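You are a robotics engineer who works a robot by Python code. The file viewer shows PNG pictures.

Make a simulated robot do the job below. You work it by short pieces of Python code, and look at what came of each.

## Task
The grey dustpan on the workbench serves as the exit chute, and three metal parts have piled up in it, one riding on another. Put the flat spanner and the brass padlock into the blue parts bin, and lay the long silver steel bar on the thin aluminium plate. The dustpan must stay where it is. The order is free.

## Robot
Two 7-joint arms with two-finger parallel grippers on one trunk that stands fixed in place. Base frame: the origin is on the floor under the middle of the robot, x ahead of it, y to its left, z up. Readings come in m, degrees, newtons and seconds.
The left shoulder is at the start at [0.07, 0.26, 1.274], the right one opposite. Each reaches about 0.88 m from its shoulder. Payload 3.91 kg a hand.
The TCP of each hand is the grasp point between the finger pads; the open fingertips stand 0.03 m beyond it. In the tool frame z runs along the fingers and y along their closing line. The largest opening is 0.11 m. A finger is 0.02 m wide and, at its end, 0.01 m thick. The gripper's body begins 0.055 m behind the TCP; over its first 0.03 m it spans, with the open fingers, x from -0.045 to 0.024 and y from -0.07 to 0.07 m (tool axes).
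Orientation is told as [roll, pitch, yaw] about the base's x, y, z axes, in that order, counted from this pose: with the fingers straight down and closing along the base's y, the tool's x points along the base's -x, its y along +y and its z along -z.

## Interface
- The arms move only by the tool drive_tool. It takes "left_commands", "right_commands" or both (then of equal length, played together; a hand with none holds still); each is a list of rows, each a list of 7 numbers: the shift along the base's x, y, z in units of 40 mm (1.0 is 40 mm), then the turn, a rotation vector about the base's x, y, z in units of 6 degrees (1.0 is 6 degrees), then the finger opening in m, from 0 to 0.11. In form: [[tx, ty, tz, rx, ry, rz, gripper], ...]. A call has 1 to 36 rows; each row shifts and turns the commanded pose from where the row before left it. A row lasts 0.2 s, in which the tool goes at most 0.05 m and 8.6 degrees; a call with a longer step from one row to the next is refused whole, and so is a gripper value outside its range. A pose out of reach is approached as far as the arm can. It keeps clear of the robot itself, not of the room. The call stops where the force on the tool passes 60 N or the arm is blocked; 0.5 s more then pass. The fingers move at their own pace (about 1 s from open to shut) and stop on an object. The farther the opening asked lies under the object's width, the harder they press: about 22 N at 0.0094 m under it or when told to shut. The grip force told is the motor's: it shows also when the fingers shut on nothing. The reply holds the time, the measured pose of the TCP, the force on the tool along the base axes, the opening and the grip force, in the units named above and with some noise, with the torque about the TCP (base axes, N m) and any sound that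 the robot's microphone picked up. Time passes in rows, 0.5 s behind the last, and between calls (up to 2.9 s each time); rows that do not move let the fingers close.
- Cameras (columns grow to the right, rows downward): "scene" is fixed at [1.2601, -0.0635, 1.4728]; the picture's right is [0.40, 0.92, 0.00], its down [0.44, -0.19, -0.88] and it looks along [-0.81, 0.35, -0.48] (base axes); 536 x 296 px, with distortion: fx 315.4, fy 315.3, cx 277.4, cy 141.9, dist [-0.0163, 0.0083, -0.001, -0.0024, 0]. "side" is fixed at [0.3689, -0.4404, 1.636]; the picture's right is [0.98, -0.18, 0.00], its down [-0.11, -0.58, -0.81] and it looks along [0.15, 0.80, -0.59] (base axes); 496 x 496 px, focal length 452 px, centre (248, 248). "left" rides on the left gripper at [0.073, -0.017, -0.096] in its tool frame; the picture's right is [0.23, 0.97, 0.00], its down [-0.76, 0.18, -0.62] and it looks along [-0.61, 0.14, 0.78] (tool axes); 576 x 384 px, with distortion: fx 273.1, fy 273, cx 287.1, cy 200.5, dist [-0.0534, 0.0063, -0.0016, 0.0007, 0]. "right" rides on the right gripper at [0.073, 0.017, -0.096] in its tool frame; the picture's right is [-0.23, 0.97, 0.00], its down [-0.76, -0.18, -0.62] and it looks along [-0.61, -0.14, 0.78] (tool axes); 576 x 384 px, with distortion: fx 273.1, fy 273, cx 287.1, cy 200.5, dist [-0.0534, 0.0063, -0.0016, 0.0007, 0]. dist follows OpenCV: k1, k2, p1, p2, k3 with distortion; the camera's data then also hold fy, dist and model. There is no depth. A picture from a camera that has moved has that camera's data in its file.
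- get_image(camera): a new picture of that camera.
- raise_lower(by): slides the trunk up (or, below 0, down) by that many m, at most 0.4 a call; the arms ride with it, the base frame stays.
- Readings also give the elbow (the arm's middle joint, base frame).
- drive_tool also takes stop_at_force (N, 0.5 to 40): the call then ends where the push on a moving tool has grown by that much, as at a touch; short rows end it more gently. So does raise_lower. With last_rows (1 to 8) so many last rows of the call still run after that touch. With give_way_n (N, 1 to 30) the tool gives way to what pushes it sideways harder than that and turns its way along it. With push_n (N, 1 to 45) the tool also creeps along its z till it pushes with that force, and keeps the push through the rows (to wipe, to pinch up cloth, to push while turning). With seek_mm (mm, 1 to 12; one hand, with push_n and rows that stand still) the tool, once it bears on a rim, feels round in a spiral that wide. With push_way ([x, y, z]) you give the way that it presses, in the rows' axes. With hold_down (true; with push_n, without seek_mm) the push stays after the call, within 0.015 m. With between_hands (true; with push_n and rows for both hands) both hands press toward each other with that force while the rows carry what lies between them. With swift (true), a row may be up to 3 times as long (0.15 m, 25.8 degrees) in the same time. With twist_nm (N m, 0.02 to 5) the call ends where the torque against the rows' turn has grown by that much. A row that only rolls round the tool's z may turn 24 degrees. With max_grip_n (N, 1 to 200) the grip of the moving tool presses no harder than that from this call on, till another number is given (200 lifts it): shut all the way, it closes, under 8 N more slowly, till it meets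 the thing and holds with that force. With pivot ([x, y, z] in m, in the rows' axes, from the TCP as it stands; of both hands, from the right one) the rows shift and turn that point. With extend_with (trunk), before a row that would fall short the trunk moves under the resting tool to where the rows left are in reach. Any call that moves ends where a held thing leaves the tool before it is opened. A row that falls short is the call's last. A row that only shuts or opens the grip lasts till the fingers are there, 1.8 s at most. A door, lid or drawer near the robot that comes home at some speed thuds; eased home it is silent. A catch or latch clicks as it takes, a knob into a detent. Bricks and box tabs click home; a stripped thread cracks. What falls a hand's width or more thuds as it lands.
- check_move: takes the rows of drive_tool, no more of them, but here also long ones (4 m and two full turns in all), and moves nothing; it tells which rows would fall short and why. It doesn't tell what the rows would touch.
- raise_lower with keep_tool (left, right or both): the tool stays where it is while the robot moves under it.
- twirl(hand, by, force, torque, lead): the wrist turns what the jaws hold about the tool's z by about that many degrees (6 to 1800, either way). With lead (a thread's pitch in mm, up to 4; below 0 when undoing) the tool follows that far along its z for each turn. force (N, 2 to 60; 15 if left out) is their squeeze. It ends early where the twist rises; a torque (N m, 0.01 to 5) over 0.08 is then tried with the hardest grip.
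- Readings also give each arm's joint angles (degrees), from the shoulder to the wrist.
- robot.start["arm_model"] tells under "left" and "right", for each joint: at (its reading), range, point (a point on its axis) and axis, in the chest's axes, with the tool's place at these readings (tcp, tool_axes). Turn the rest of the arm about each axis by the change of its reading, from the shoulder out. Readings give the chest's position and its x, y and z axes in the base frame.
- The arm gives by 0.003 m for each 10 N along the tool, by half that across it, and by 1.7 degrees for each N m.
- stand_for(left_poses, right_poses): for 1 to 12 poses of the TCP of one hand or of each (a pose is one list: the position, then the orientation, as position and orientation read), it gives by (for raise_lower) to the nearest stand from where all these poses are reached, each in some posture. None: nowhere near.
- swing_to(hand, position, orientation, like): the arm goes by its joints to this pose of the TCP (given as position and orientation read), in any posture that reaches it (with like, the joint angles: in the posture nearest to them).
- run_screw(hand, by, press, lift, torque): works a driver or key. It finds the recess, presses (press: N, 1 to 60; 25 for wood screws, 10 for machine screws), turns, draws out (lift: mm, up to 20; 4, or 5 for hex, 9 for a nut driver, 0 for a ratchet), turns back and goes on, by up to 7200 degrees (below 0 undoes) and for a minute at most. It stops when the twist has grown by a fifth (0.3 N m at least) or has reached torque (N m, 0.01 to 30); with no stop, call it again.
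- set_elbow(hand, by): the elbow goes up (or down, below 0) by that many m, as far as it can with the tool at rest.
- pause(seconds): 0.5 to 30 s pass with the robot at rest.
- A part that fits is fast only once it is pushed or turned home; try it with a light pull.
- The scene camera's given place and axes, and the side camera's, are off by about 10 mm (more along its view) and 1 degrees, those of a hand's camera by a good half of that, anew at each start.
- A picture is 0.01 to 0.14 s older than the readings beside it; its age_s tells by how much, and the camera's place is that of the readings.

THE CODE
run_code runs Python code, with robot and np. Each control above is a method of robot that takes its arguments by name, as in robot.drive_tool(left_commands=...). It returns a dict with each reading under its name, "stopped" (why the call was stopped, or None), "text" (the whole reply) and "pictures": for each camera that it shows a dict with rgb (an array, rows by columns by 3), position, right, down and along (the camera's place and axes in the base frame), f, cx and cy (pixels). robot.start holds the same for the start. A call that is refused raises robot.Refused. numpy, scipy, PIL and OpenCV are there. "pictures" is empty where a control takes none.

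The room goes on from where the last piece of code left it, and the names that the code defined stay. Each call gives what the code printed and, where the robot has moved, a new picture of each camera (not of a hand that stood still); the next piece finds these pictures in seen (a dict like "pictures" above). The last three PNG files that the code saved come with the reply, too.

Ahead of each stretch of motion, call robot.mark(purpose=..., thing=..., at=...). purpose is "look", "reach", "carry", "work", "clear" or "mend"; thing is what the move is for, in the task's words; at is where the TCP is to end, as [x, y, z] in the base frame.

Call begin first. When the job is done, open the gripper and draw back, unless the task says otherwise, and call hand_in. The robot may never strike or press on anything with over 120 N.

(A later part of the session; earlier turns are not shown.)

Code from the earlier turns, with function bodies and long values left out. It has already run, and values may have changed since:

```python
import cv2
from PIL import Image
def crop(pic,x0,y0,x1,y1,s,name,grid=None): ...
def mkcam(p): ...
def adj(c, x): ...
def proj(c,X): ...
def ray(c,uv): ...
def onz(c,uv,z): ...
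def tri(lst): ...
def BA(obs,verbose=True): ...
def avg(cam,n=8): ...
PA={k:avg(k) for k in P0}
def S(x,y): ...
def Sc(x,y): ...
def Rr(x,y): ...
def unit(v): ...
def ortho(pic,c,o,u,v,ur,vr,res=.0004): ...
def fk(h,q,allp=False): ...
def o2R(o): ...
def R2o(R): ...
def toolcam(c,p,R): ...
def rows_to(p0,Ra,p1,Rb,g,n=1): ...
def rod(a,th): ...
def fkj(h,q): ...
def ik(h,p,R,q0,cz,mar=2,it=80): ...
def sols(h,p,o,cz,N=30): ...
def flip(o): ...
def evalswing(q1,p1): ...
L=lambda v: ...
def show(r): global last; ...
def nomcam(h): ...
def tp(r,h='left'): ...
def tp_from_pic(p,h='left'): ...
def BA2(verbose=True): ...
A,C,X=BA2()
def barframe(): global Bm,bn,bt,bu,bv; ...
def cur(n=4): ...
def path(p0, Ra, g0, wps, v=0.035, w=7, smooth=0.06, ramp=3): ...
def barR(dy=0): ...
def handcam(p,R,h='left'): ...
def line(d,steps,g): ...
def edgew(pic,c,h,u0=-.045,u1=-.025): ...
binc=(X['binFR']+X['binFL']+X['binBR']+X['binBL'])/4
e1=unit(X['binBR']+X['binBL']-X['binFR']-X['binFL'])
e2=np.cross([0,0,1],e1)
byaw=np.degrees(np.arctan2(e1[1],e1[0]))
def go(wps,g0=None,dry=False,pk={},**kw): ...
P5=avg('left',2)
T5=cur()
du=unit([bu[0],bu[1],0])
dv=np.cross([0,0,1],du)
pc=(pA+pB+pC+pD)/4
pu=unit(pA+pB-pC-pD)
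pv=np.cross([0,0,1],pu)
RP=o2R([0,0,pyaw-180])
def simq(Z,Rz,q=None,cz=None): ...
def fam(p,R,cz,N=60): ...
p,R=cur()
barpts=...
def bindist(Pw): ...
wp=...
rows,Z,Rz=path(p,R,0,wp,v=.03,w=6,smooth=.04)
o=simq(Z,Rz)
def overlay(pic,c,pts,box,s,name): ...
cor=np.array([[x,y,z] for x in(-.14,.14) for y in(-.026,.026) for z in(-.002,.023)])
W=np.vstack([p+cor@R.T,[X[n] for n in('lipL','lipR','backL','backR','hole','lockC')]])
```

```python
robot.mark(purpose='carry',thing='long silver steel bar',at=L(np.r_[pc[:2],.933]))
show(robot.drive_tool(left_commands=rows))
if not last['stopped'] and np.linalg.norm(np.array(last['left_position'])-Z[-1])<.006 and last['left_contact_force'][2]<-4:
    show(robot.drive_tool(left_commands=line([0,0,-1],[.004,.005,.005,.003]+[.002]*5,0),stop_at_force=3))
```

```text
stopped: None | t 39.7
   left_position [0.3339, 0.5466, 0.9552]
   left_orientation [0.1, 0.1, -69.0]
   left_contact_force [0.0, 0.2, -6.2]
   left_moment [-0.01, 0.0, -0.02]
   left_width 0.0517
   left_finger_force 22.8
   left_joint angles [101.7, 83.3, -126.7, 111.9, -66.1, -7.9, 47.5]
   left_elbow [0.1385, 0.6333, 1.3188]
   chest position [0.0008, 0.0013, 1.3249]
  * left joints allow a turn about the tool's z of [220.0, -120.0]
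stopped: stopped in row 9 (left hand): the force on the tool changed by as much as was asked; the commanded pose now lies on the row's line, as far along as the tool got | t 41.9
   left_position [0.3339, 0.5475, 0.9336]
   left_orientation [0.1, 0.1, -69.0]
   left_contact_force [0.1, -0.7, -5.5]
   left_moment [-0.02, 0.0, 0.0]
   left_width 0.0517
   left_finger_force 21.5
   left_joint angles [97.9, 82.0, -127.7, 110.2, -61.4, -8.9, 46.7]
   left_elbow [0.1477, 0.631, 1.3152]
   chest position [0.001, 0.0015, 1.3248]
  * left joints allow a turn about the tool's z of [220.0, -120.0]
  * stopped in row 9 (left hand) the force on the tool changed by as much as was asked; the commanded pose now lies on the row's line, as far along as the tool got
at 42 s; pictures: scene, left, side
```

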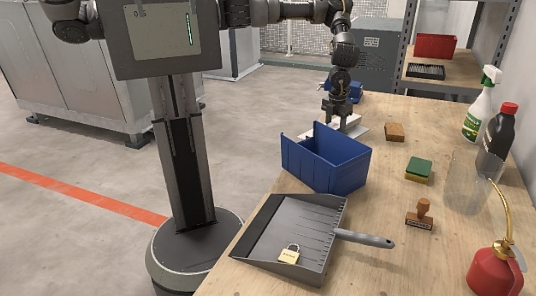

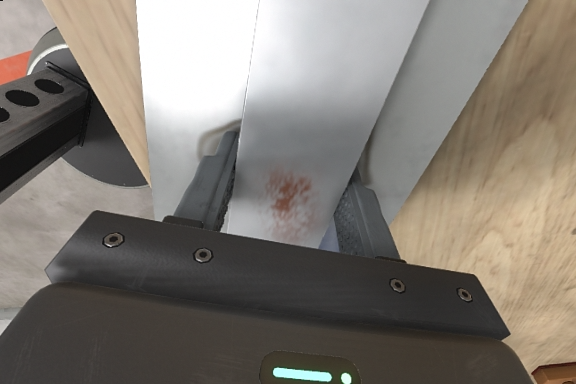

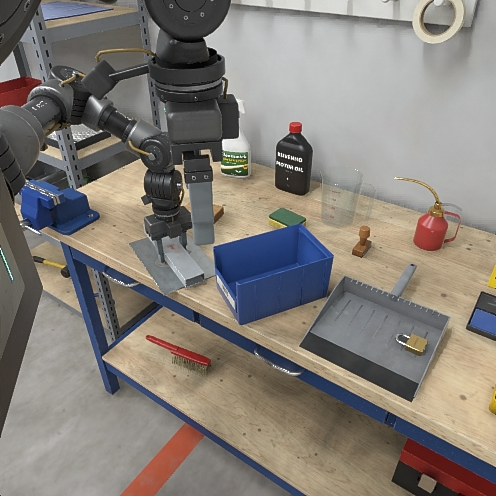

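```python
p,R=cur()
robot.mark(purpose='clear',thing='long silver steel bar',at=L(p))
show(robot.drive_tool(left_commands=[[0,0,0,0,0,0,g] for g in(.047,.0505,.0505,.054,.068)]))
lk=np.r_[X['lockC'][:2],.9105]
p,R=cur()
for cz in(1.19,1.16):
  for tilt,roll in[(30,4),(35,0),(35,4),(35,7),(40,0),(40,4),(45,0)]:
    RL=o2R([roll,-tilt,-45]);pl=lk-.024*RL[:,2];dz=np.array([0,0,1.325-cz])
    w=[(p+[0,0,.05],R,.068),(np.r_[(pc-.08*pv)[:2],1.09],R,.068),(pl+dz-.06*RL[:,2]+[0,0,.02],RL,.06),(pl+dz,RL,.06)]
    rows,Z,Rz=path(p,R,.068,w,v=.04,w=8,smooth=.03);o=simq(Z,Rz)
    print(cz,tilt,roll,len(rows),robot.check_move(left_commands=rows)['text'][:150],np.round(o[-1][0]),round(o[-1][1],4),o[-1][2][3]-dz,o[-1][2][4]-dz,o[-1][2][5]-dz)
```

```text
stopped: None | t 43.2
   left_position [0.3338, 0.5471, 0.9336]
   left_orientation [0.1, 0.5, -69.1]
   left_contact_force [0.6, -0.1, 0.2]
   left_moment [0.01, 0.01, 0.0]
   left_width 0.0669
   left_finger_force 0.0
   left_joint angles [97.7, 81.8, -127.6, 110.3, -61.4, -9.3, 46.9]
   left_elbow [0.1479, 0.6316, 1.3168]
   chest position [0.0007, 0.0009, 1.3249]
  * left_mean force [-0.46, -0.04, -2.95]
  * right_mean force [-0.01, 0.27, -0.15]
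  * left joints allow a turn about the tool's z of [220.0, -120.0]
1.19 30 4 24 every row is in reach [  90.   -0. -124.   19.  -41.   34.   90.] 0.0 [0.4481 0.2313 1.1741] [0.6771 0.1901 1.1482] [0.7325 0.2026 1.0954]
1.19 35 0 23 every row is in reach [  90.    5. -117.   24.  -39.   32.   87.] 0.0001 [0.4491 0.2626 1.1733] [0.6771 0.2202 1.1408] [0.7316 0.2244 1.0859]
1.19 35 4 23 every row is in reach [  91.    8. -113.   34.  -39.   21.   88.] 0.0 [0.4487 0.2839 1.1821] [0.6699 0.218  1.1432] [0.7213 0.2137 1.0854]
1.19 35 7 23 every row is in reach [  91.    9. -113.   39.  -39.   15.   90.] 0.0 [0.448  0.2932 1.1859] [0.6641 0.2138 1.1433] [0.7139 0.2054 1.0845]
1.19 40 0 23 every row is in reach [  89.   11. -110.   36.  -35.   24.   87.] 0.0 [0.4463 0.3063 1.1727] [0.6679 0.2441 1.13  ] [0.7212 0.2349 1.0744]
1.19 40 4 23 every row is in reach [  90.   13. -110.   43.  -34.   15.   89.] 0.0 [0.4447 0.3189 1.1773] [0.6596 0.2389 1.1303] [0.7109 0.2241 1.074 ]
1.19 45 0 23 every row is in reach [  88.   16. -107.   43.  -30.   19.   87.] 0.0 [0.441  0.3359 1.1647] [0.6576 0.2626 1.1146] [0.7115 0.2447 1.0618]
1.16 30 4 24 every row is in reach [  93.    0. -123.   22.  -44.   34.   89.] 0.0 [0.4488 0.2368 1.1661] [0.6775 0.1902 1.1487] [0.7325 0.2026 1.0954]
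1.16 35 0 23 every row is in reach [  93.    6. -116.   27.  -41.   32.   87.] 0.0 [0.4494 0.2693 1.1645] [0.6772 0.2207 1.1408] [0.7317 0.2245 1.0858]
1.16 35 4 23 every row is in reach [  94.    9. -113.   36.  -42.   22.   89.] 0.0 [0.4482 0.2884 1.1723] [0.6695 0.2178 1.1429] [0.7213 0.2137 1.0854]
1.16 35 7 23 every row is in reach [  94.   10. -112.   41.  -41.   16.   91.] 0.0 [0.4474 0.2969 1.1759] [0.6635 0.2133 1.1429] [0.7139 0.2054 1.0845]
1.16 40 0 23 every row is in reach [  92.   12. -110.   38.  -37.   24.   87.] 0.0 [0.4459 0.3119 1.1627] [0.6676 0.2443 1.1297] [0.7212 0.2349 1.0744]
1.16 40 4 23 every row is in reach [  93.   14. -109.   45.  -37.   16.   90.] 0.0 [0.4441 0.3234 1.1671] [0.6591 0.2387 1.1299] [0.7109 0.2241 1.074 ]
1.16 45 0 23 every row is in reach [  91.   17. -107.   46.  -32.   19.   88.] 0.0 [0.4406 0.3416 1.1543] [0.6574 0.263  1.1143] [0.7115 0.2447 1.0618]
at 43 s; pictures: scene, left, side
```

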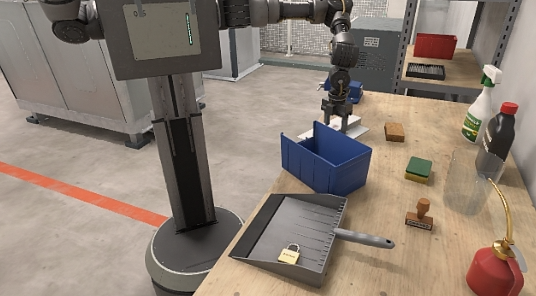

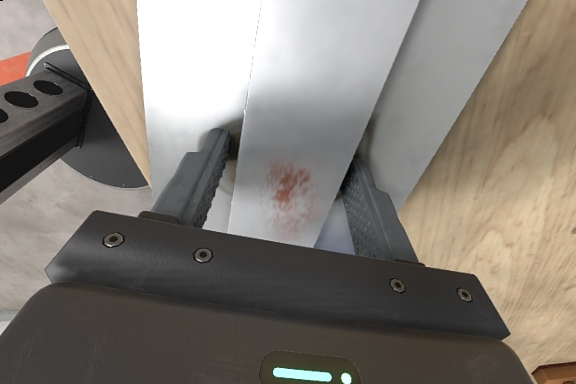

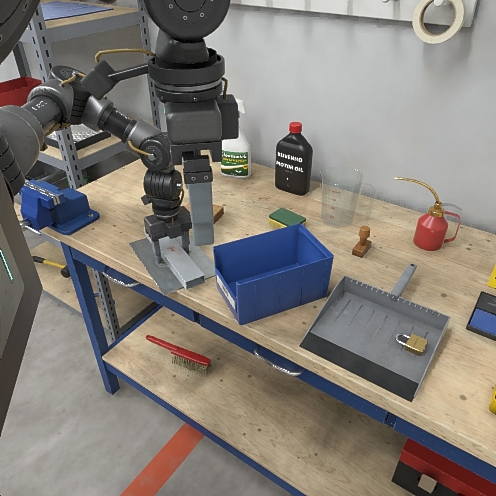

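```python
RL=o2R([1,-35,-45]);tipL=np.r_[(X['lockC']-.003*dv)[:2],.9102];pl=tipL-.03*RL[:,2];print(pl)
p,R=cur()
w=[(p+[0,0,.055],R,.068),(np.r_[(pc-.08*pv)[:2],1.09],o2R([0,-4,-66]),.066),([.62,.36,1.13],o2R([0,-20,-55]),.06),(pl+[0,0,.19],RL,.058)]
rows,Z,Rz=path(p,R,.068,w,v=.04,w=7,smooth=.035)
hp=np.array([[x,y,z] for x in(-.01,.01) for y in(-.045,.045) for z in(.03,)]+[[x,y,-.055] for x in(-.045,.024) for y in(-.055,.055)]+[[x,y,z] for x,z in((.075,-.092),(.105,-.11)) for y in(-.035,0)])
print(np.round([bindist(Z[i]+Rz[i].apply(hp)) for i in range(len(Z))],3));print(Z[:6]);print([round(bindist(pl+[0,0,h]+hp@RL.T),3) for h in(0,.04,.08)])
ck=robot.check_move(left_commands=rows);print(len(rows),ck['text'])
robot.mark(purpose='reach',thing='brass padlock',at=L(pl))
if 'short' not in ck['text']:
    show(robot.drive_tool(left_commands=rows))
    if not last['stopped'] and last['left_elbow'][2]>1.30 and np.linalg.norm(np.array(last['left_position'])-Z[-1])<.008: show(robot.raise_lower(by=-.15))
```

```text
[0.8081 0.1473 0.9348]
[0.121 0.121 0.121 0.126 0.142 0.153 0.142 0.117 0.088 0.066 0.059 0.061 0.066 0.071 0.073 0.074 0.08  0.099 0.129 0.141 0.141 0.145 0.148]
[[0.3334 0.546  0.935 ]
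 [0.3337 0.5461 0.9442]
 [0.3352 0.5466 0.9661]
 [0.3442 0.55   0.9984]
 [0.3647 0.5575 1.0304]
 [0.3882 0.5651 1.0605]]
[np.float64(0.07), np.float64(0.07), np.float64(0.073)]
22 every row is in reach
stopped: None | t 48.7
   left_position [0.811, 0.1495, 1.1254]
   left_orientation [0.9, -35.5, -44.8]
   left_contact_force [-0.2, 0.6, -0.1]
   left_moment [0.02, -0.01, 0.01]
   left_width 0.0583
   left_finger_force 0.0
   left_joint angles [95.1, 6.4, -111.9, 28.2, -46.0, 29.4, 84.3]
   left_elbow [0.451, 0.2733, 1.348]
   chest position [0.0009, 0.0015, 1.3249]
  * left joints allow a turn about the tool's z of [290.0, -100.0]
stopped: None | t 51.1
   left_position [0.8103, 0.149, 0.9747]
   left_orientation [0.9, -35.5, -44.8]
   left_contact_force [0.2, -0.4, 0.6]
   left_moment [-0.02, 0.0, 0.01]
   left_width 0.0583
   left_finger_force 0.0
   left_joint angles [95.2, 6.4, -111.9, 28.3, -45.9, 29.4, 84.4]
   left_elbow [0.4484, 0.2711, 1.1981]
   chest position [-0.0002, 0.0001, 1.1737]
at 51 s; pictures: scene, right, left, side
```

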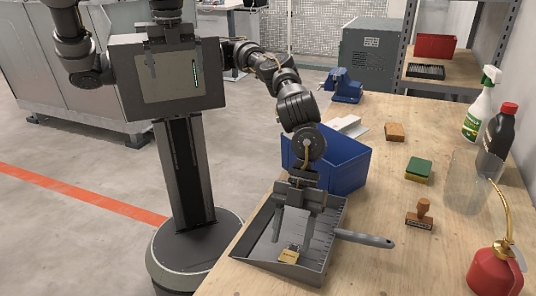

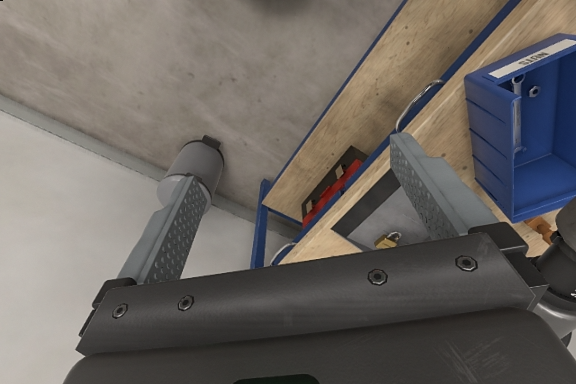

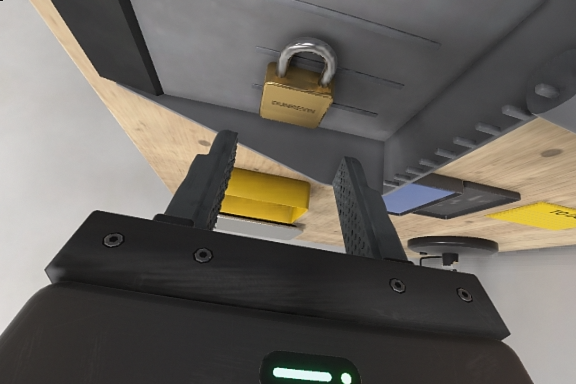

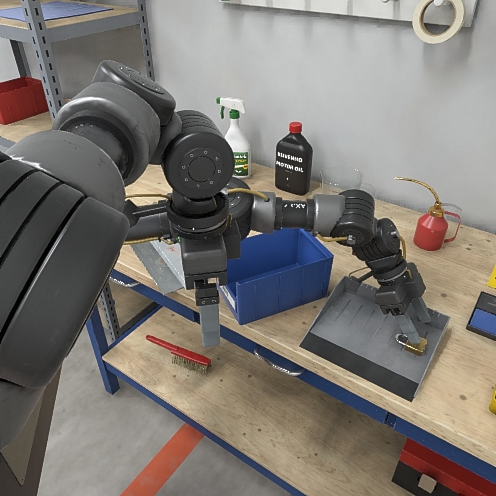

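```python
P7=avg('left',4);p,R=cur();T7=(p,R);c=handcam(p,R)
o=X['lockC']+[0,0,.001]
im=ortho(P7,c,o,du,dv,(-.06,.06),(-.06,.06),.00015);cv2.drawMarker(im,(400,400),(255,0,0))
for x in(-.01,.01):
    for y in(-.029,.029):
        q=p+R@[x,y,.03]-o;cv2.circle(im,(int(400+q@du/.00015),int(400-q@dv/.00015)),5,(0,255,0),-1);print(q@du,q@dv,q[2]+o[2])
Image.fromarray(im).save('a.png');print(p,R2o(R))
overlay(avg('scene',3),C['scene'],[p+R@[x,y,.03] for x in(-.01,.01) for y in(-.029,.029)],(240,100,380,280),5,'b.png')
```

```text
-0.027616597319703652 -0.01196459607870066 0.956314812872928
0.03037188016111001 -0.011125232910138791 0.9571097650277318
-0.027694139404165034 0.004349491457360509 0.9447456929802623
0.030294338076648622 0.005188854625922367 0.9455406451350663
[0.8092 0.1481 0.9754] [  0.9628 -35.342  -44.8741]
at 51 s; pictures: a.png, b.png
```

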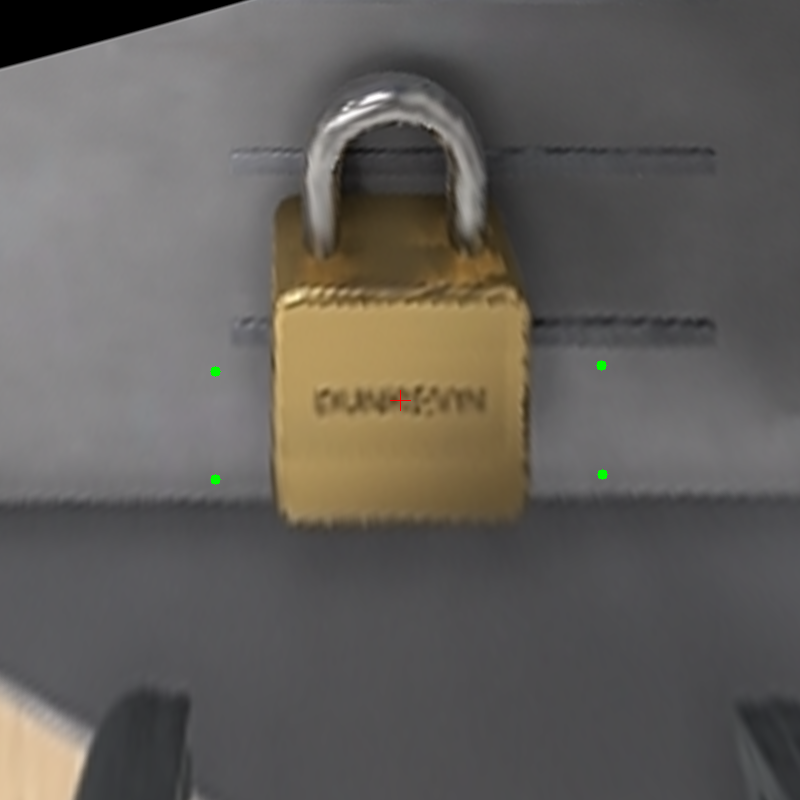

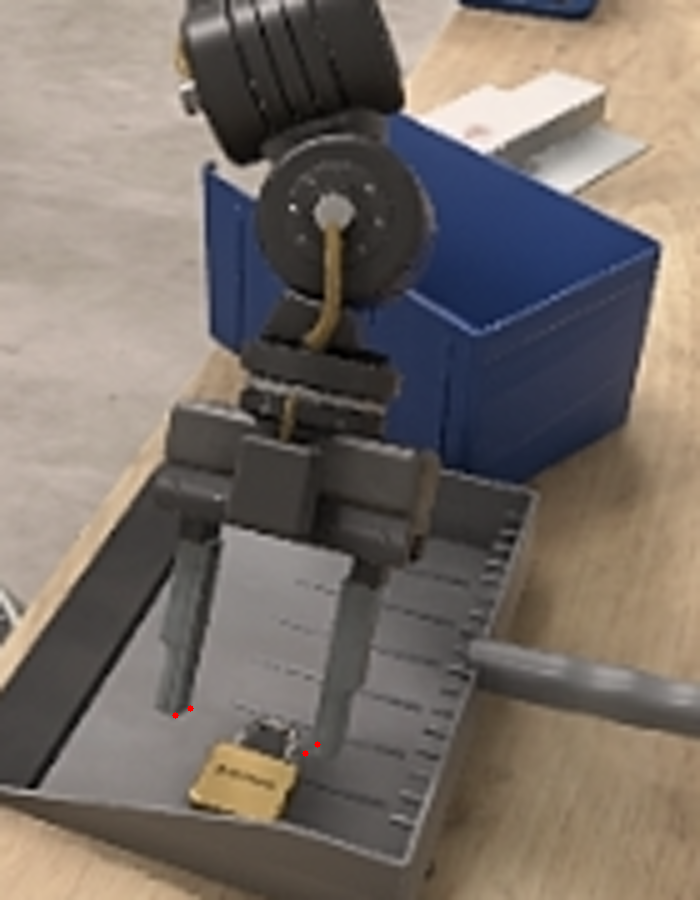

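```python
d=np.array([0,0,-.0392])-.001*du
robot.mark(purpose='reach',thing='brass padlock',at=L(p+d))
rows=line(d,[.005,.006,.006,.006,.006,.005,.0032,.002],.058);print(robot.check_move(left_commands=rows)['text'])
show(robot.drive_tool(left_commands=rows,stop_at_force=3))
if last['left_position'][2]<.940:
    show(robot.drive_tool(left_commands=[[0,0,0,0,0,0,0.]]))
    Tg=cur();P8=avg('left',3);crop(P8,200,60,400,240,5,'a.png',20)
```

```text
every row is in reach
stopped: None | t 53.3
   left_position [0.8079, 0.1474, 0.9358]
   left_orientation [0.9, -35.4, -44.8]
   left_contact_force [0.4, -0.5, 0.1]
   left_moment [-0.04, 0.03, 0.02]
   left_width 0.0583
   left_finger_force 0.0
   left_joint angles [91.3, 6.2, -111.3, 27.3, -43.4, 27.7, 83.4]
   left_elbow [0.4515, 0.2712, 1.1699]
   chest position [0.0003, 0.0001, 1.1737]
  * left joints allow a turn about the tool's z of [290.0, -100.0]
stopped: None | t 54.3
   left_position [0.8103, 0.1488, 0.9347]
   left_orientation [0.8, -35.4, -44.7]
   left_contact_force [0.0, 0.5, 0.6]
   left_moment [0.03, -0.02, 0.01]
   left_width 0.0394
   left_finger_force 21.5
   left_joint angles [91.2, 5.9, -111.7, 26.5, -43.3, 28.4, 83.4]
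   left_elbow [0.4494, 0.2689, 1.1697]
   chest position [0.0002, 0.0001, 1.1737]
  * left_mean force [-0.02, 0.09, 0.37]
  * right_mean force [0.07, 0.18, -0.21]
  * left joints allow a turn about the tool's z of [290.0, -100.0]
at 54 s; pictures: scene, left, side, a.png
```

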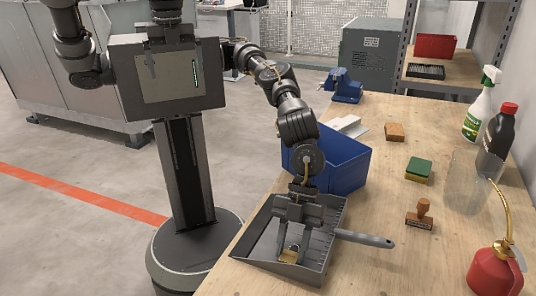

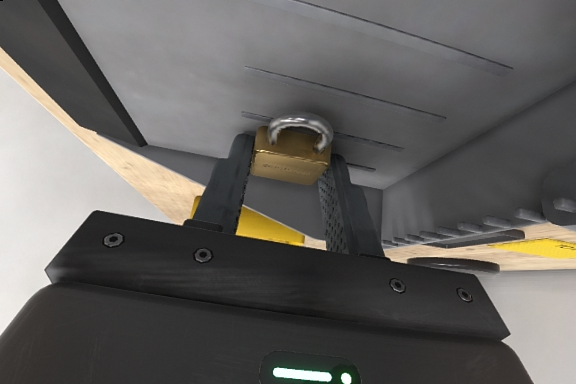

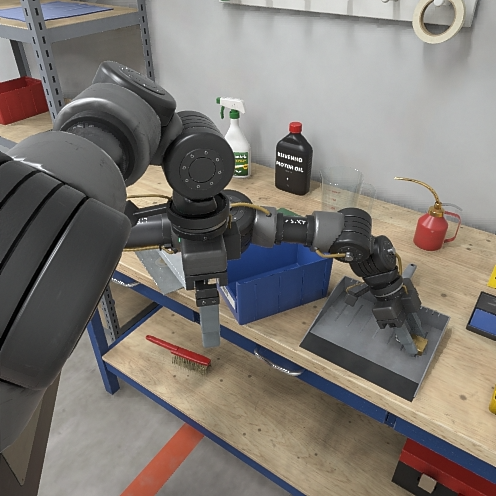

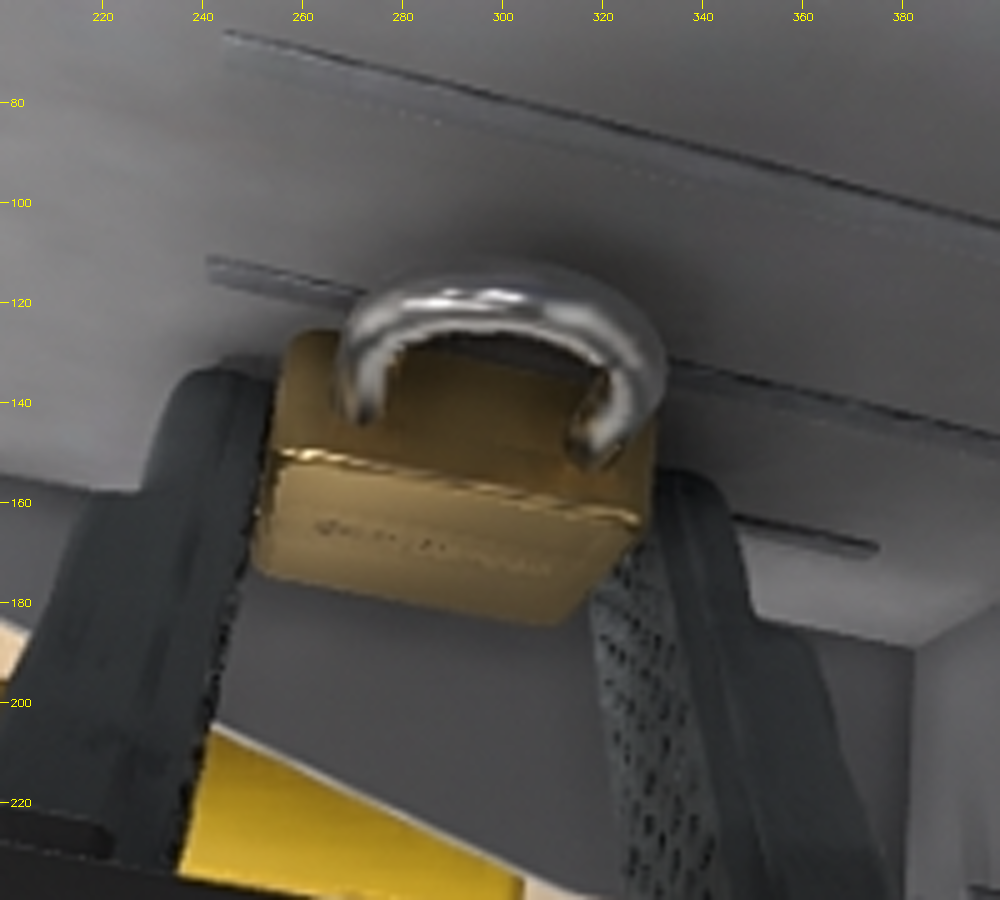

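```python
c5=handcam(*T5);Pr=avg('right',4);cr=handcam(*tp(last,'right'),h='right')
ims=[ortho(P5,c5,np.r_[binc[:2],z],e1,e2,(-.125,.125),(-.08,.08),.00025) for z in(.9035,.913)]
Image.fromarray(np.vstack(ims)).save('a.png')
crop(Pr,490,60,560,170,9,'b.png',10)
for e,z in[(-.08,.912),(-.08,.918),(-.08,.925),(.07,.909),(.07,.916),(.07,.923)]:
    q=np.r_[(binc+e*e1)[:2],z];print(e,z,proj(c5,q),proj(cr,q))
print(proj(cr,X['nut1']))
```

```text
-0.08 0.912 [[273.825 159.104]] [[516.6233  76.0164]]
-0.08 0.918 [[273.5502 161.8563]] [[519.2097  77.0508]]
-0.08 0.925 [[273.2188 165.1785]] [[522.2984  78.2883]]
0.07 0.909 [[310.217    1.2089]] [[515.6318 151.8099]]
0.07 0.916 [[310.7057   1.5651]] [[518.0985 153.6422]]
0.07 0.923 [[311.2204   1.9403]] [[520.6159 155.5143]]
[[534.7795  90.6214]]
at 54 s; pictures: a.png, b.png
```

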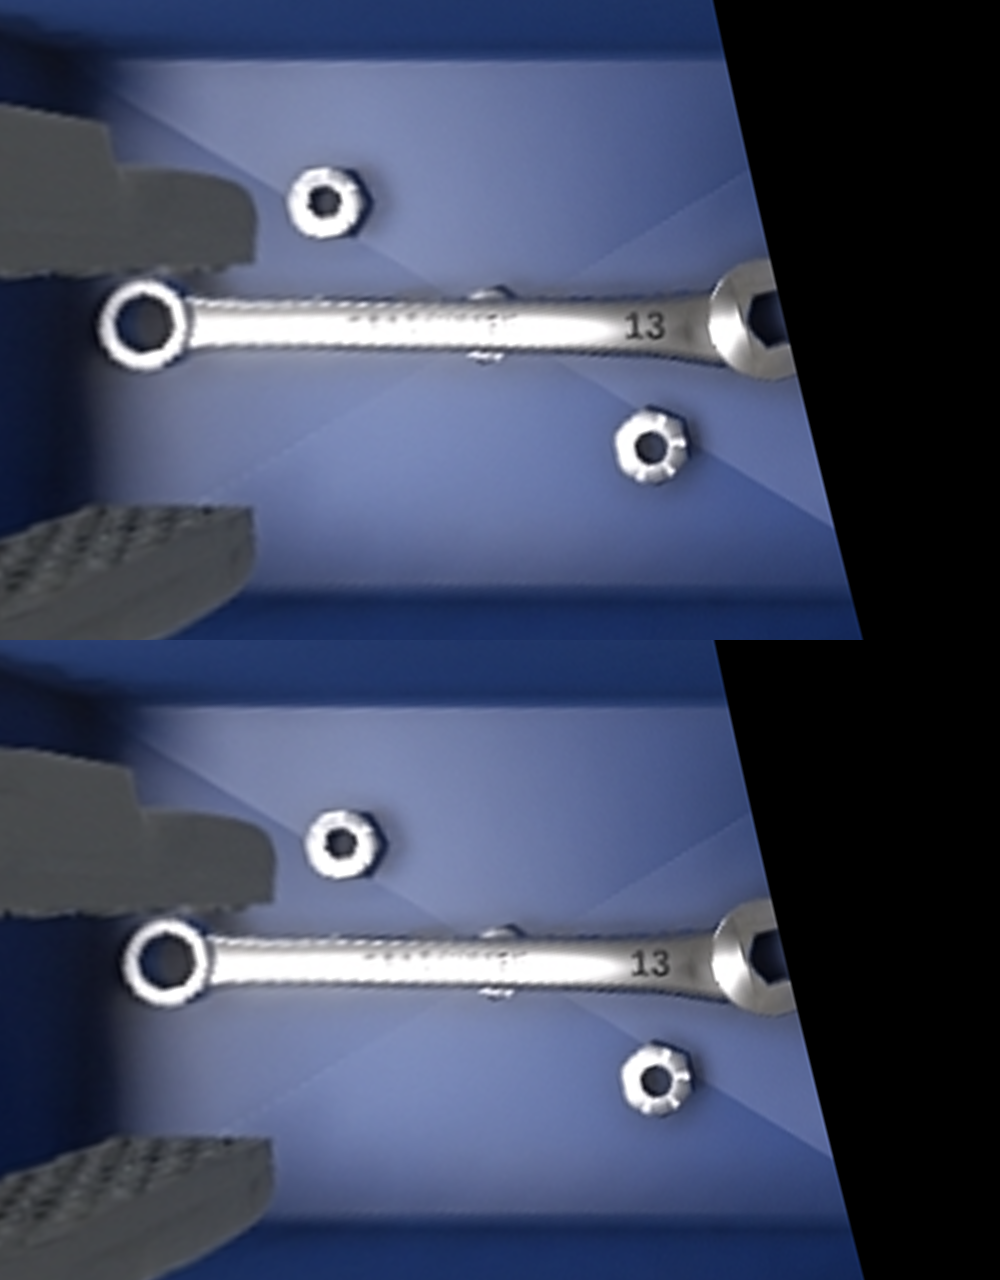

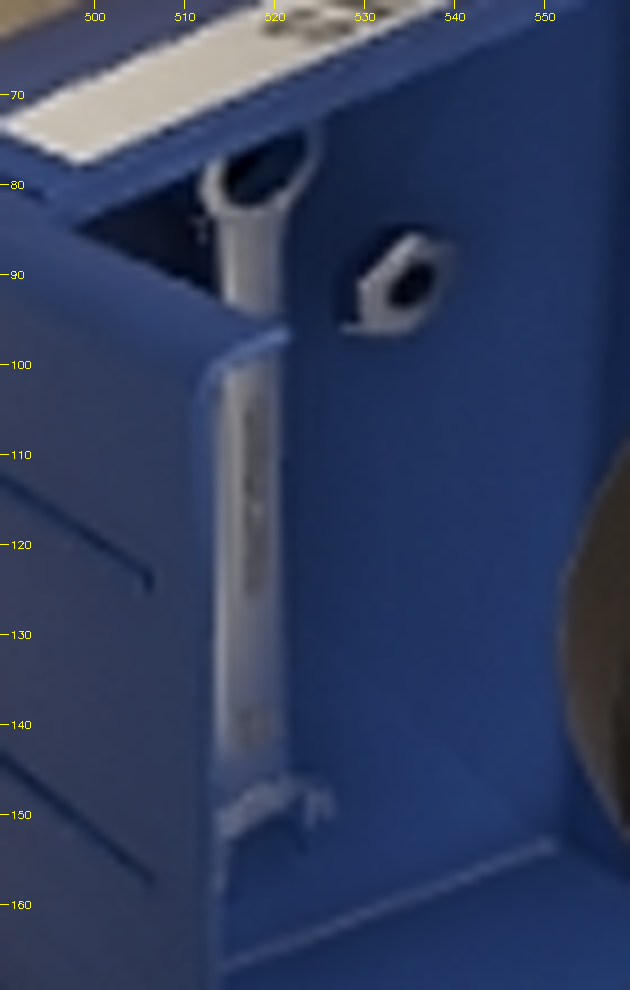

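```python
RK=o2R([14,-3,byaw]);tipK=np.r_[(binc+.038*e1+.028*e2)[:2],.921];pk=tipK-.03*RK[:,2];print(pk)
p,R=cur()
w=[(p+[0,0,.05],R,0),([.775,.17,1.085],o2R([3,-33,-40]),0),(np.r_[pk[:2]+[.012,-.018],1.115],RK,0),(np.r_[pk[:2],1.085],RK,0)]
rows,Z,Rz=path(p,R,0,w,v=.028,w=6.5,smooth=.04)
hp2=np.vstack([hp,[[x,y,z] for x,z in((-.008,.045),(-.017,.032),(.043,.01)) for y in(-.02,.02)]])
print(np.round([bindist(Z[i]+Rz[i].apply(hp2)) for i in range(len(Z))],3))
ck=robot.check_move(left_commands=rows+line([0,0,-1],[.028]*5,0));print(len(rows),ck['text']);o=simq(Z,Rz);print(max(a[1] for a in o),np.round(o[-1][0]))
robot.mark(purpose='carry',thing='brass padlock',at=L(pk))
if 'short' not in ck['text'] and min(bindist(Z[i]+Rz[i].apply(hp2)) for i in range(len(Z)-5))>.03: show(robot.drive_tool(left_commands=rows))
```

```text
[0.5917 0.3928 0.9501]
[0.069 0.069 0.069 0.068 0.065 0.072 0.086 0.102 0.112 0.093 0.074 0.062 0.049 0.041 0.042 0.038 0.04  0.039 0.029 0.018 0.013]
20 every row is in reach
6.958357669109103e-05 [ 128.   24. -138.   76.  -81.   29.  143.]
stopped: None | t 58.7
   left_position [0.5911, 0.3916, 1.0858]
   left_orientation [13.9, -3.2, 14.7]
   left_contact_force [-0.4, 0.0, -1.7]
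   left_moment [-0.03, 0.0, -0.01]
   left_width 0.0394
   left_finger_force 22.0
   left_joint angles [128.8, 23.8, -140.4, 77.8, -78.5, 30.7, 144.5]
   left_elbow [0.3584, 0.3938, 1.3809]
   chest position [-0.0002, -0.0004, 1.1755]
  * left joints allow a turn about the tool's z of [320.0, -30.0]
at 59 s; pictures: scene, left, side
```

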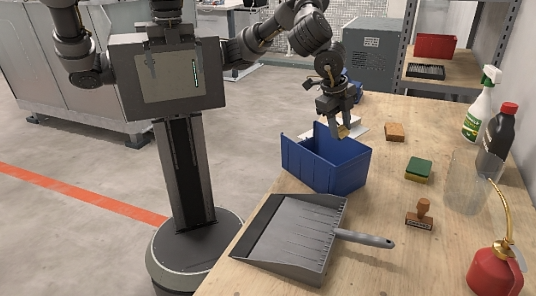

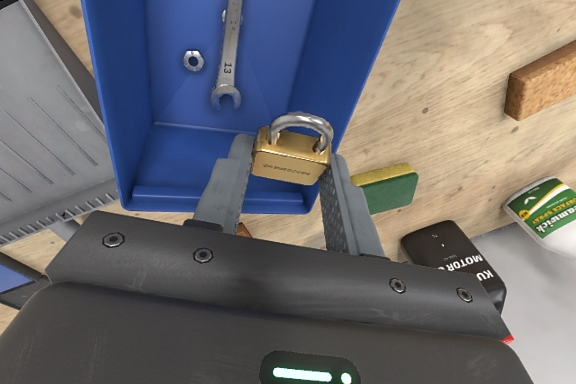

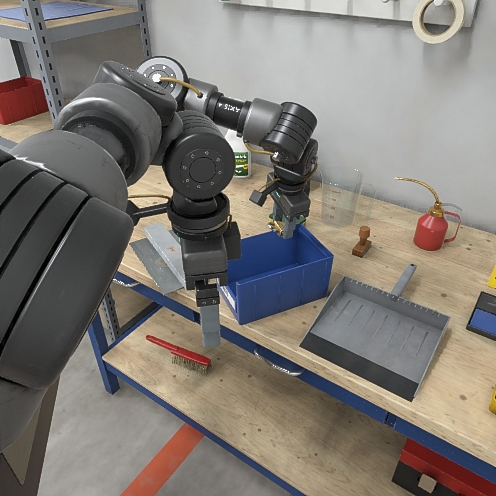

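```python
P9=avg('left',4);p,R=cur();c=handcam(p,R)
ims=[]
for z,pts in[(1.024,[[x,y,zz] for x in(-.026,.026) for y in(-.053,.053) for zz in(-.055,-.09)]),(.9035,[[x,y,.03] for x in(-.01,.01) for y in(-.033,-.0197,.0197,.033)])]:
    im=ortho(P9,c,np.r_[binc[:2],z],e1,e2,(-.06,.125),(-.085,.085),.0003)
    for t in pts:
        q=p+R@t-binc;cv2.circle(im,(int((q@e1+.06)/.0003),int((.085-q@e2)/.0003)),4,(255,0,0),-1)
    ims.append(im)
Image.fromarray(np.hstack(ims)).save('a.png');print((p+R@[0,0,.03]-binc)@e1,(p+R@[0,0,.03]-binc)@e2)
```

```text
0.03764265483553808 0.02639013523551516
at 59 s; pictures: a.png
```

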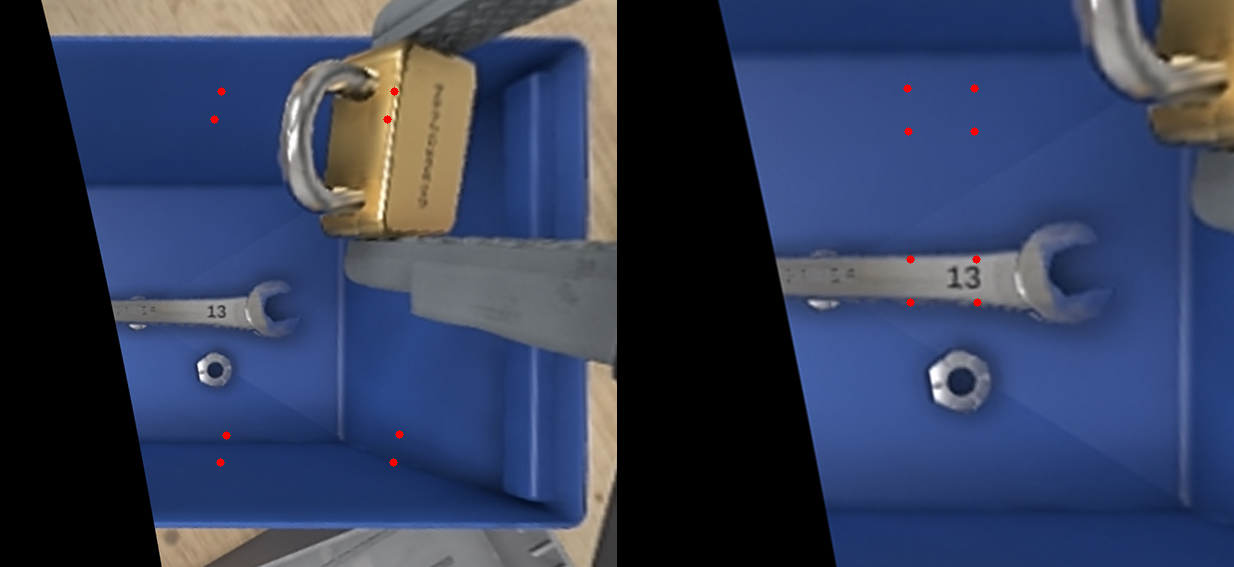

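```python
pk=np.r_[(p+.003*e2)[:2],.950]
robot.mark(purpose='carry',thing='brass padlock',at=L(pk))
go([(pk+[0,0,.016],R,0)],pk=dict(v=.022))
if not last['stopped']:
    show(robot.drive_tool(left_commands=line([0,0,-1],[.004,.004,.003]+[.002]*4,0),stop_at_force=2))
```

```text
9 every row is in reach
stopped: None | t 60.9
   left_position [0.5897, 0.3976, 0.9639]
   left_orientation [13.9, -3.2, 14.7]
   left_contact_force [-0.1, -0.4, -0.8]
   left_moment [0.01, 0.0, 0.03]
   left_width 0.0394
   left_finger_force 21.9
   left_joint angles [116.2, 28.7, -135.9, 82.1, -72.4, 17.8, 151.5]
   left_elbow [0.3862, 0.4226, 1.3032]
   chest position [-0.0002, 0.0015, 1.174]
  * left joints allow a turn about the tool's z of [320.0, -20.0]
stopped: stopped in row 6 (left hand): the force on the tool changed by as much as was asked; the commanded pose now lies on the row's line, as far along as the tool got | t 62.6
   left_position [0.5902, 0.3959, 0.9527]
   left_orientation [13.8, -3.2, 14.6]
   left_contact_force [-0.2, 0.6, -1.0]
   left_moment [-0.02, 0.0, -0.01]
   left_width 0.0394
   left_finger_force 21.8
   left_joint angles [114.7, 29.0, -135.7, 82.1, -71.7, 16.7, 152.0]
   left_elbow [0.3899, 0.4266, 1.2969]
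   chest position [-0.0002, 0.0015, 1.174]
  * left joints allow a turn about the tool's z of [320.0, -20.0]
  * stopped in row 6 (left hand) the force on the tool changed by as much as was asked; the commanded pose now lies on the row's line, as far along as the tool got
at 63 s; pictures: scene, left, side
```

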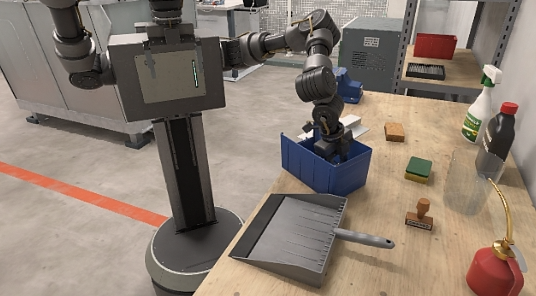

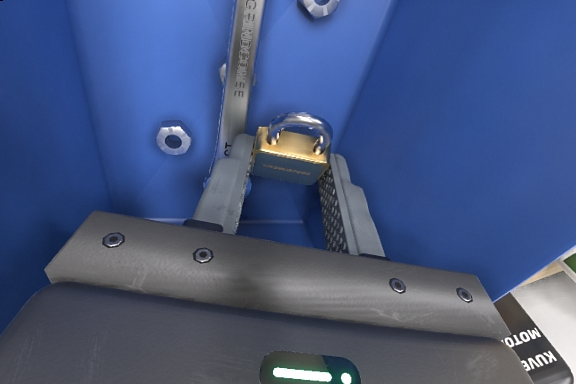

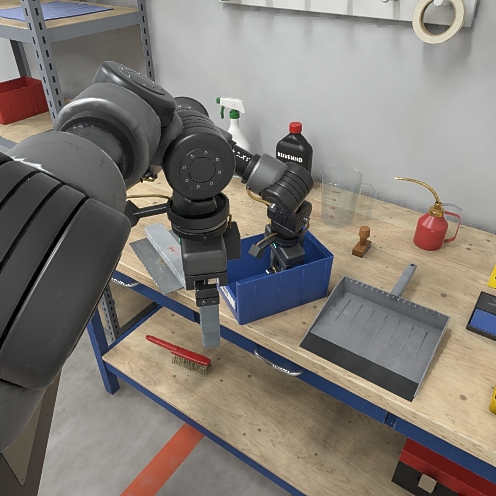

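```python
p,R=cur();pe=np.r_[binc[:2]+[0,0],1.17];Re=o2R([0,0,byaw])
robot.mark(purpose='clear',thing='brass padlock',at=L(pe))
w=[(p+[0,0,.03],R,.047),(np.r_[(p-.006*e2)[:2],1.085],R,.047),(pe,Re,.11)]
rows,Z,Rz=path(p,R,.047,w,v=.026,w=5,smooth=.04)
rows=[[0,0,0,0,0,0,.039],[0,0,0,0,0,0,.047],[0,0,0,0,0,0,.047]]+rows
ck=robot.check_move(left_commands=rows);print(ck['text']);print(np.c_[Z[1:,2],[r[6] for r in rows[3:]]].T)
if 'short' not in ck['text']: show(robot.drive_tool(left_commands=rows))
```

```text
every row is in reach
[[0.9581 0.9717 0.9934 1.0174 1.0415 1.0655 1.089  1.111  1.1329 1.1525 1.1649 1.17  ]
 [0.047  0.047  0.047  0.047  0.047  0.047  0.0513 0.0663 0.0825 0.097  0.1062 0.11  ]]
stopped: None | t 66.4
   left_position [0.5611, 0.361, 1.1697]
   left_orientation [0.1, -0.1, 14.3]
   left_contact_force [0.0, -0.1, -0.2]
   left_moment [0.01, -0.04, 0.01]
   left_width 0.1102
   left_finger_force 0.0
   left_joint angles [139.3, 26.9, -138.9, 78.6, -79.5, 45.5, 141.2]
   left_elbow [0.3135, 0.4111, 1.4234]
   chest position [-0.0003, 0.0012, 1.1744]
  * left joints allow a turn about the tool's z of [310.0, -30.0]
at 66 s; pictures: scene, left, side
```

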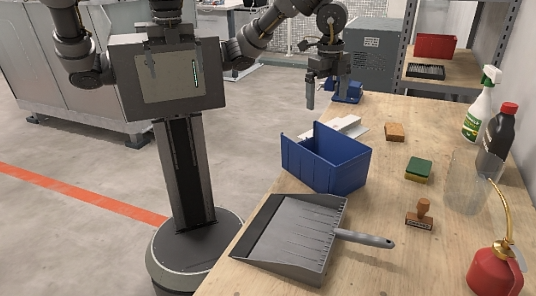

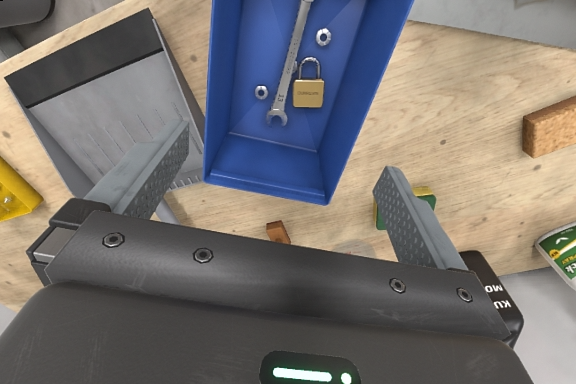

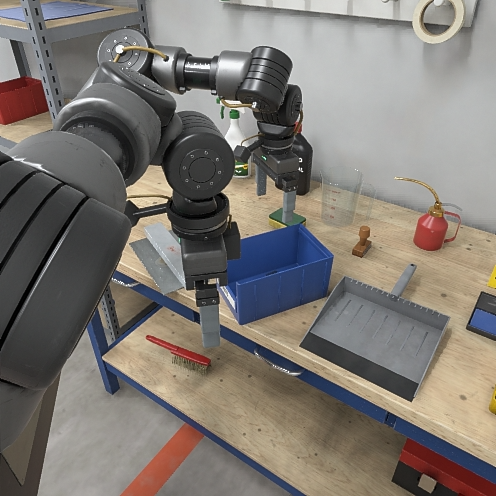

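```python
PF={k:avg(k,4) for k in('scene','side','left')}
pts=[X[n] for n in('lipL','lipR','backL','backR','hole','binFR','binFL','binBR','binBL','plA','plB','plD')]
Image.fromarray(cv2.resize(np.hstack([PA['scene']['rgb'][:,200:],PF['scene']['rgb'][:,200:]]),None,fx=2.2,fy=2.2,interpolation=cv2.INTER_CUBIC)).save('a.png')
overlay(PF['scene'],C['scene'],pts+[pc+a*pu+b*pv+[0,0,.026] for a in(-.14,.14) for b in(-.0255,.0255)],(215,95,410,296),5,'b.png')
overlay(PF['side'],C['side'],pts,(110,200,470,415),3,'c.png')
```

```text
at 66 s; pictures: a.png, b.png, c.png
```

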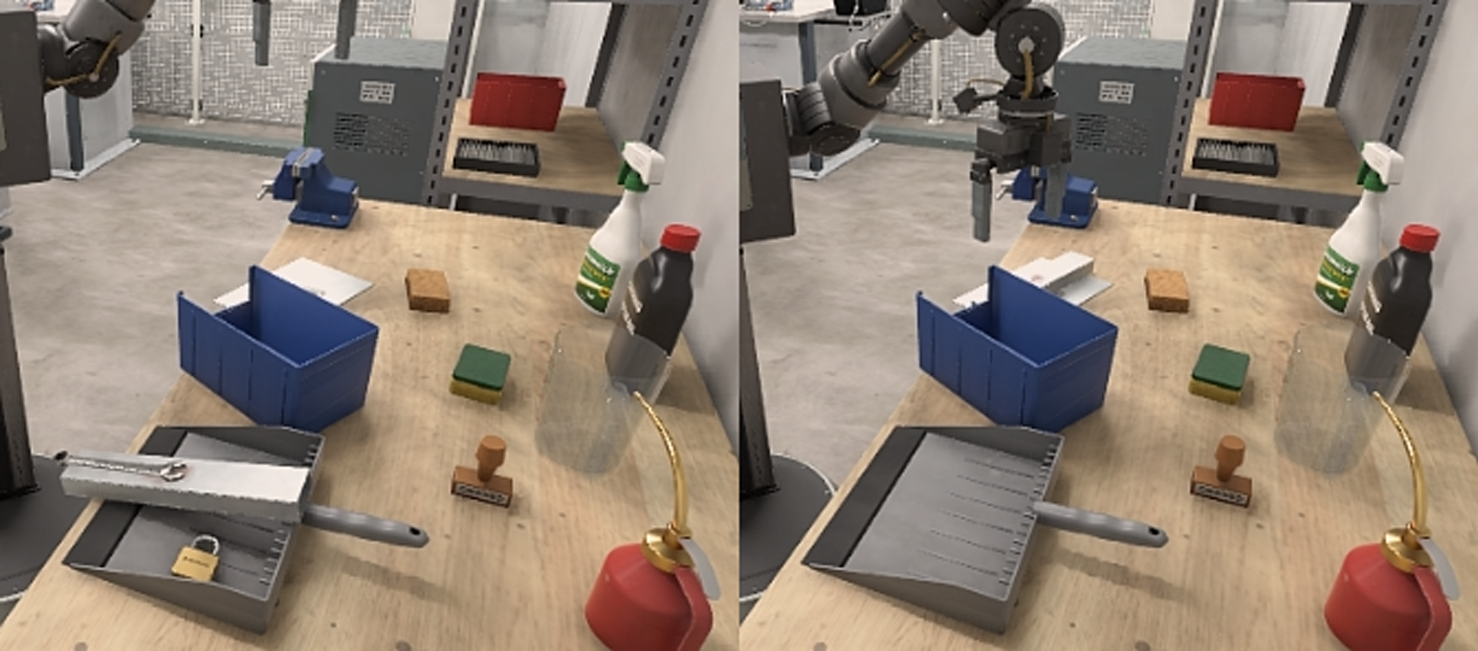

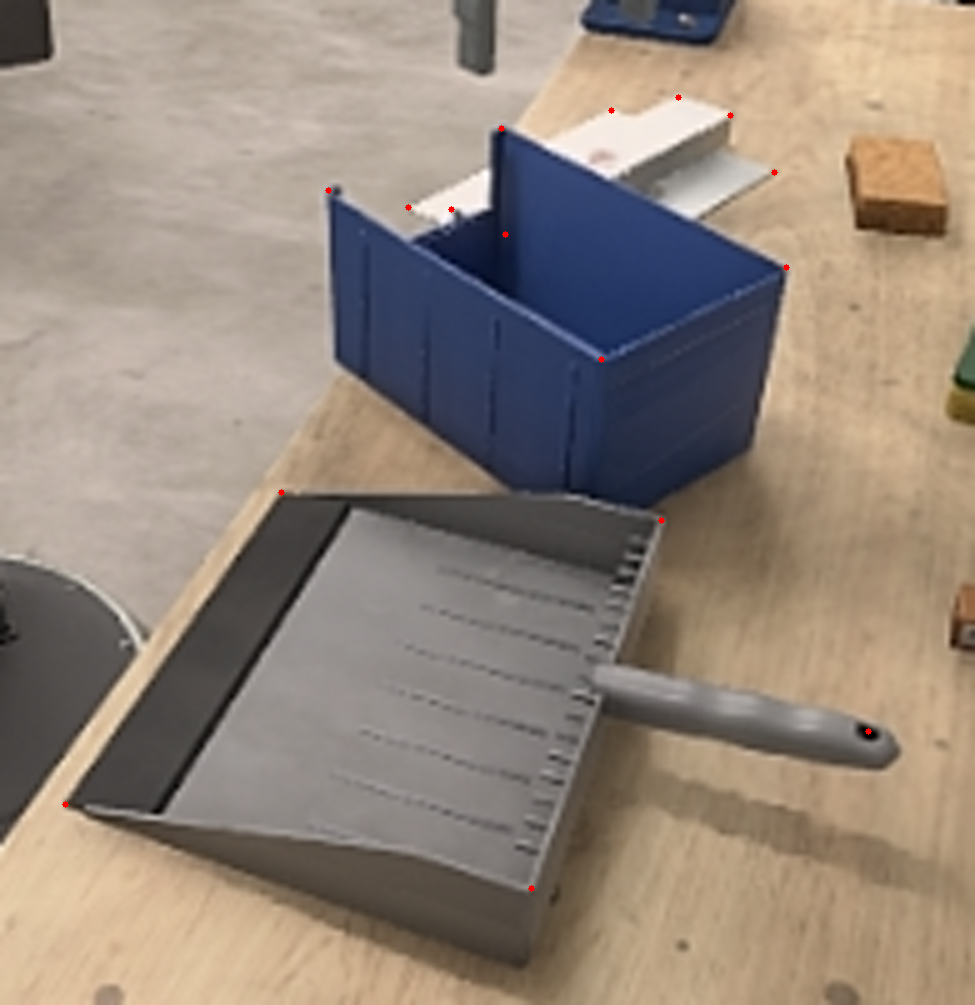

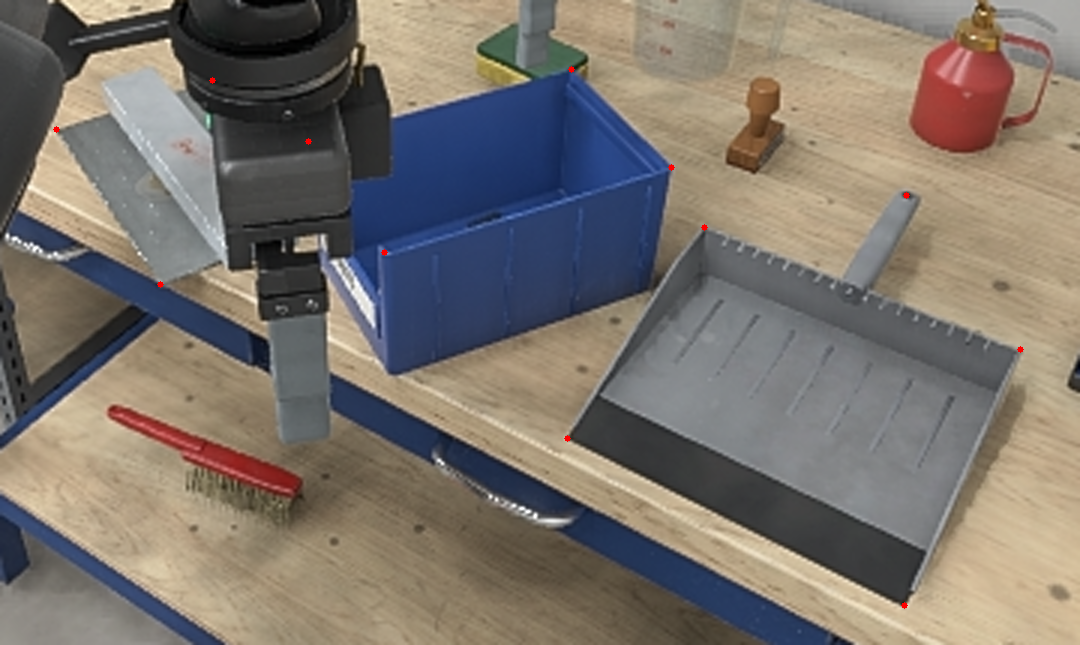

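Request:
hand_in()

```text
Handed in.
```

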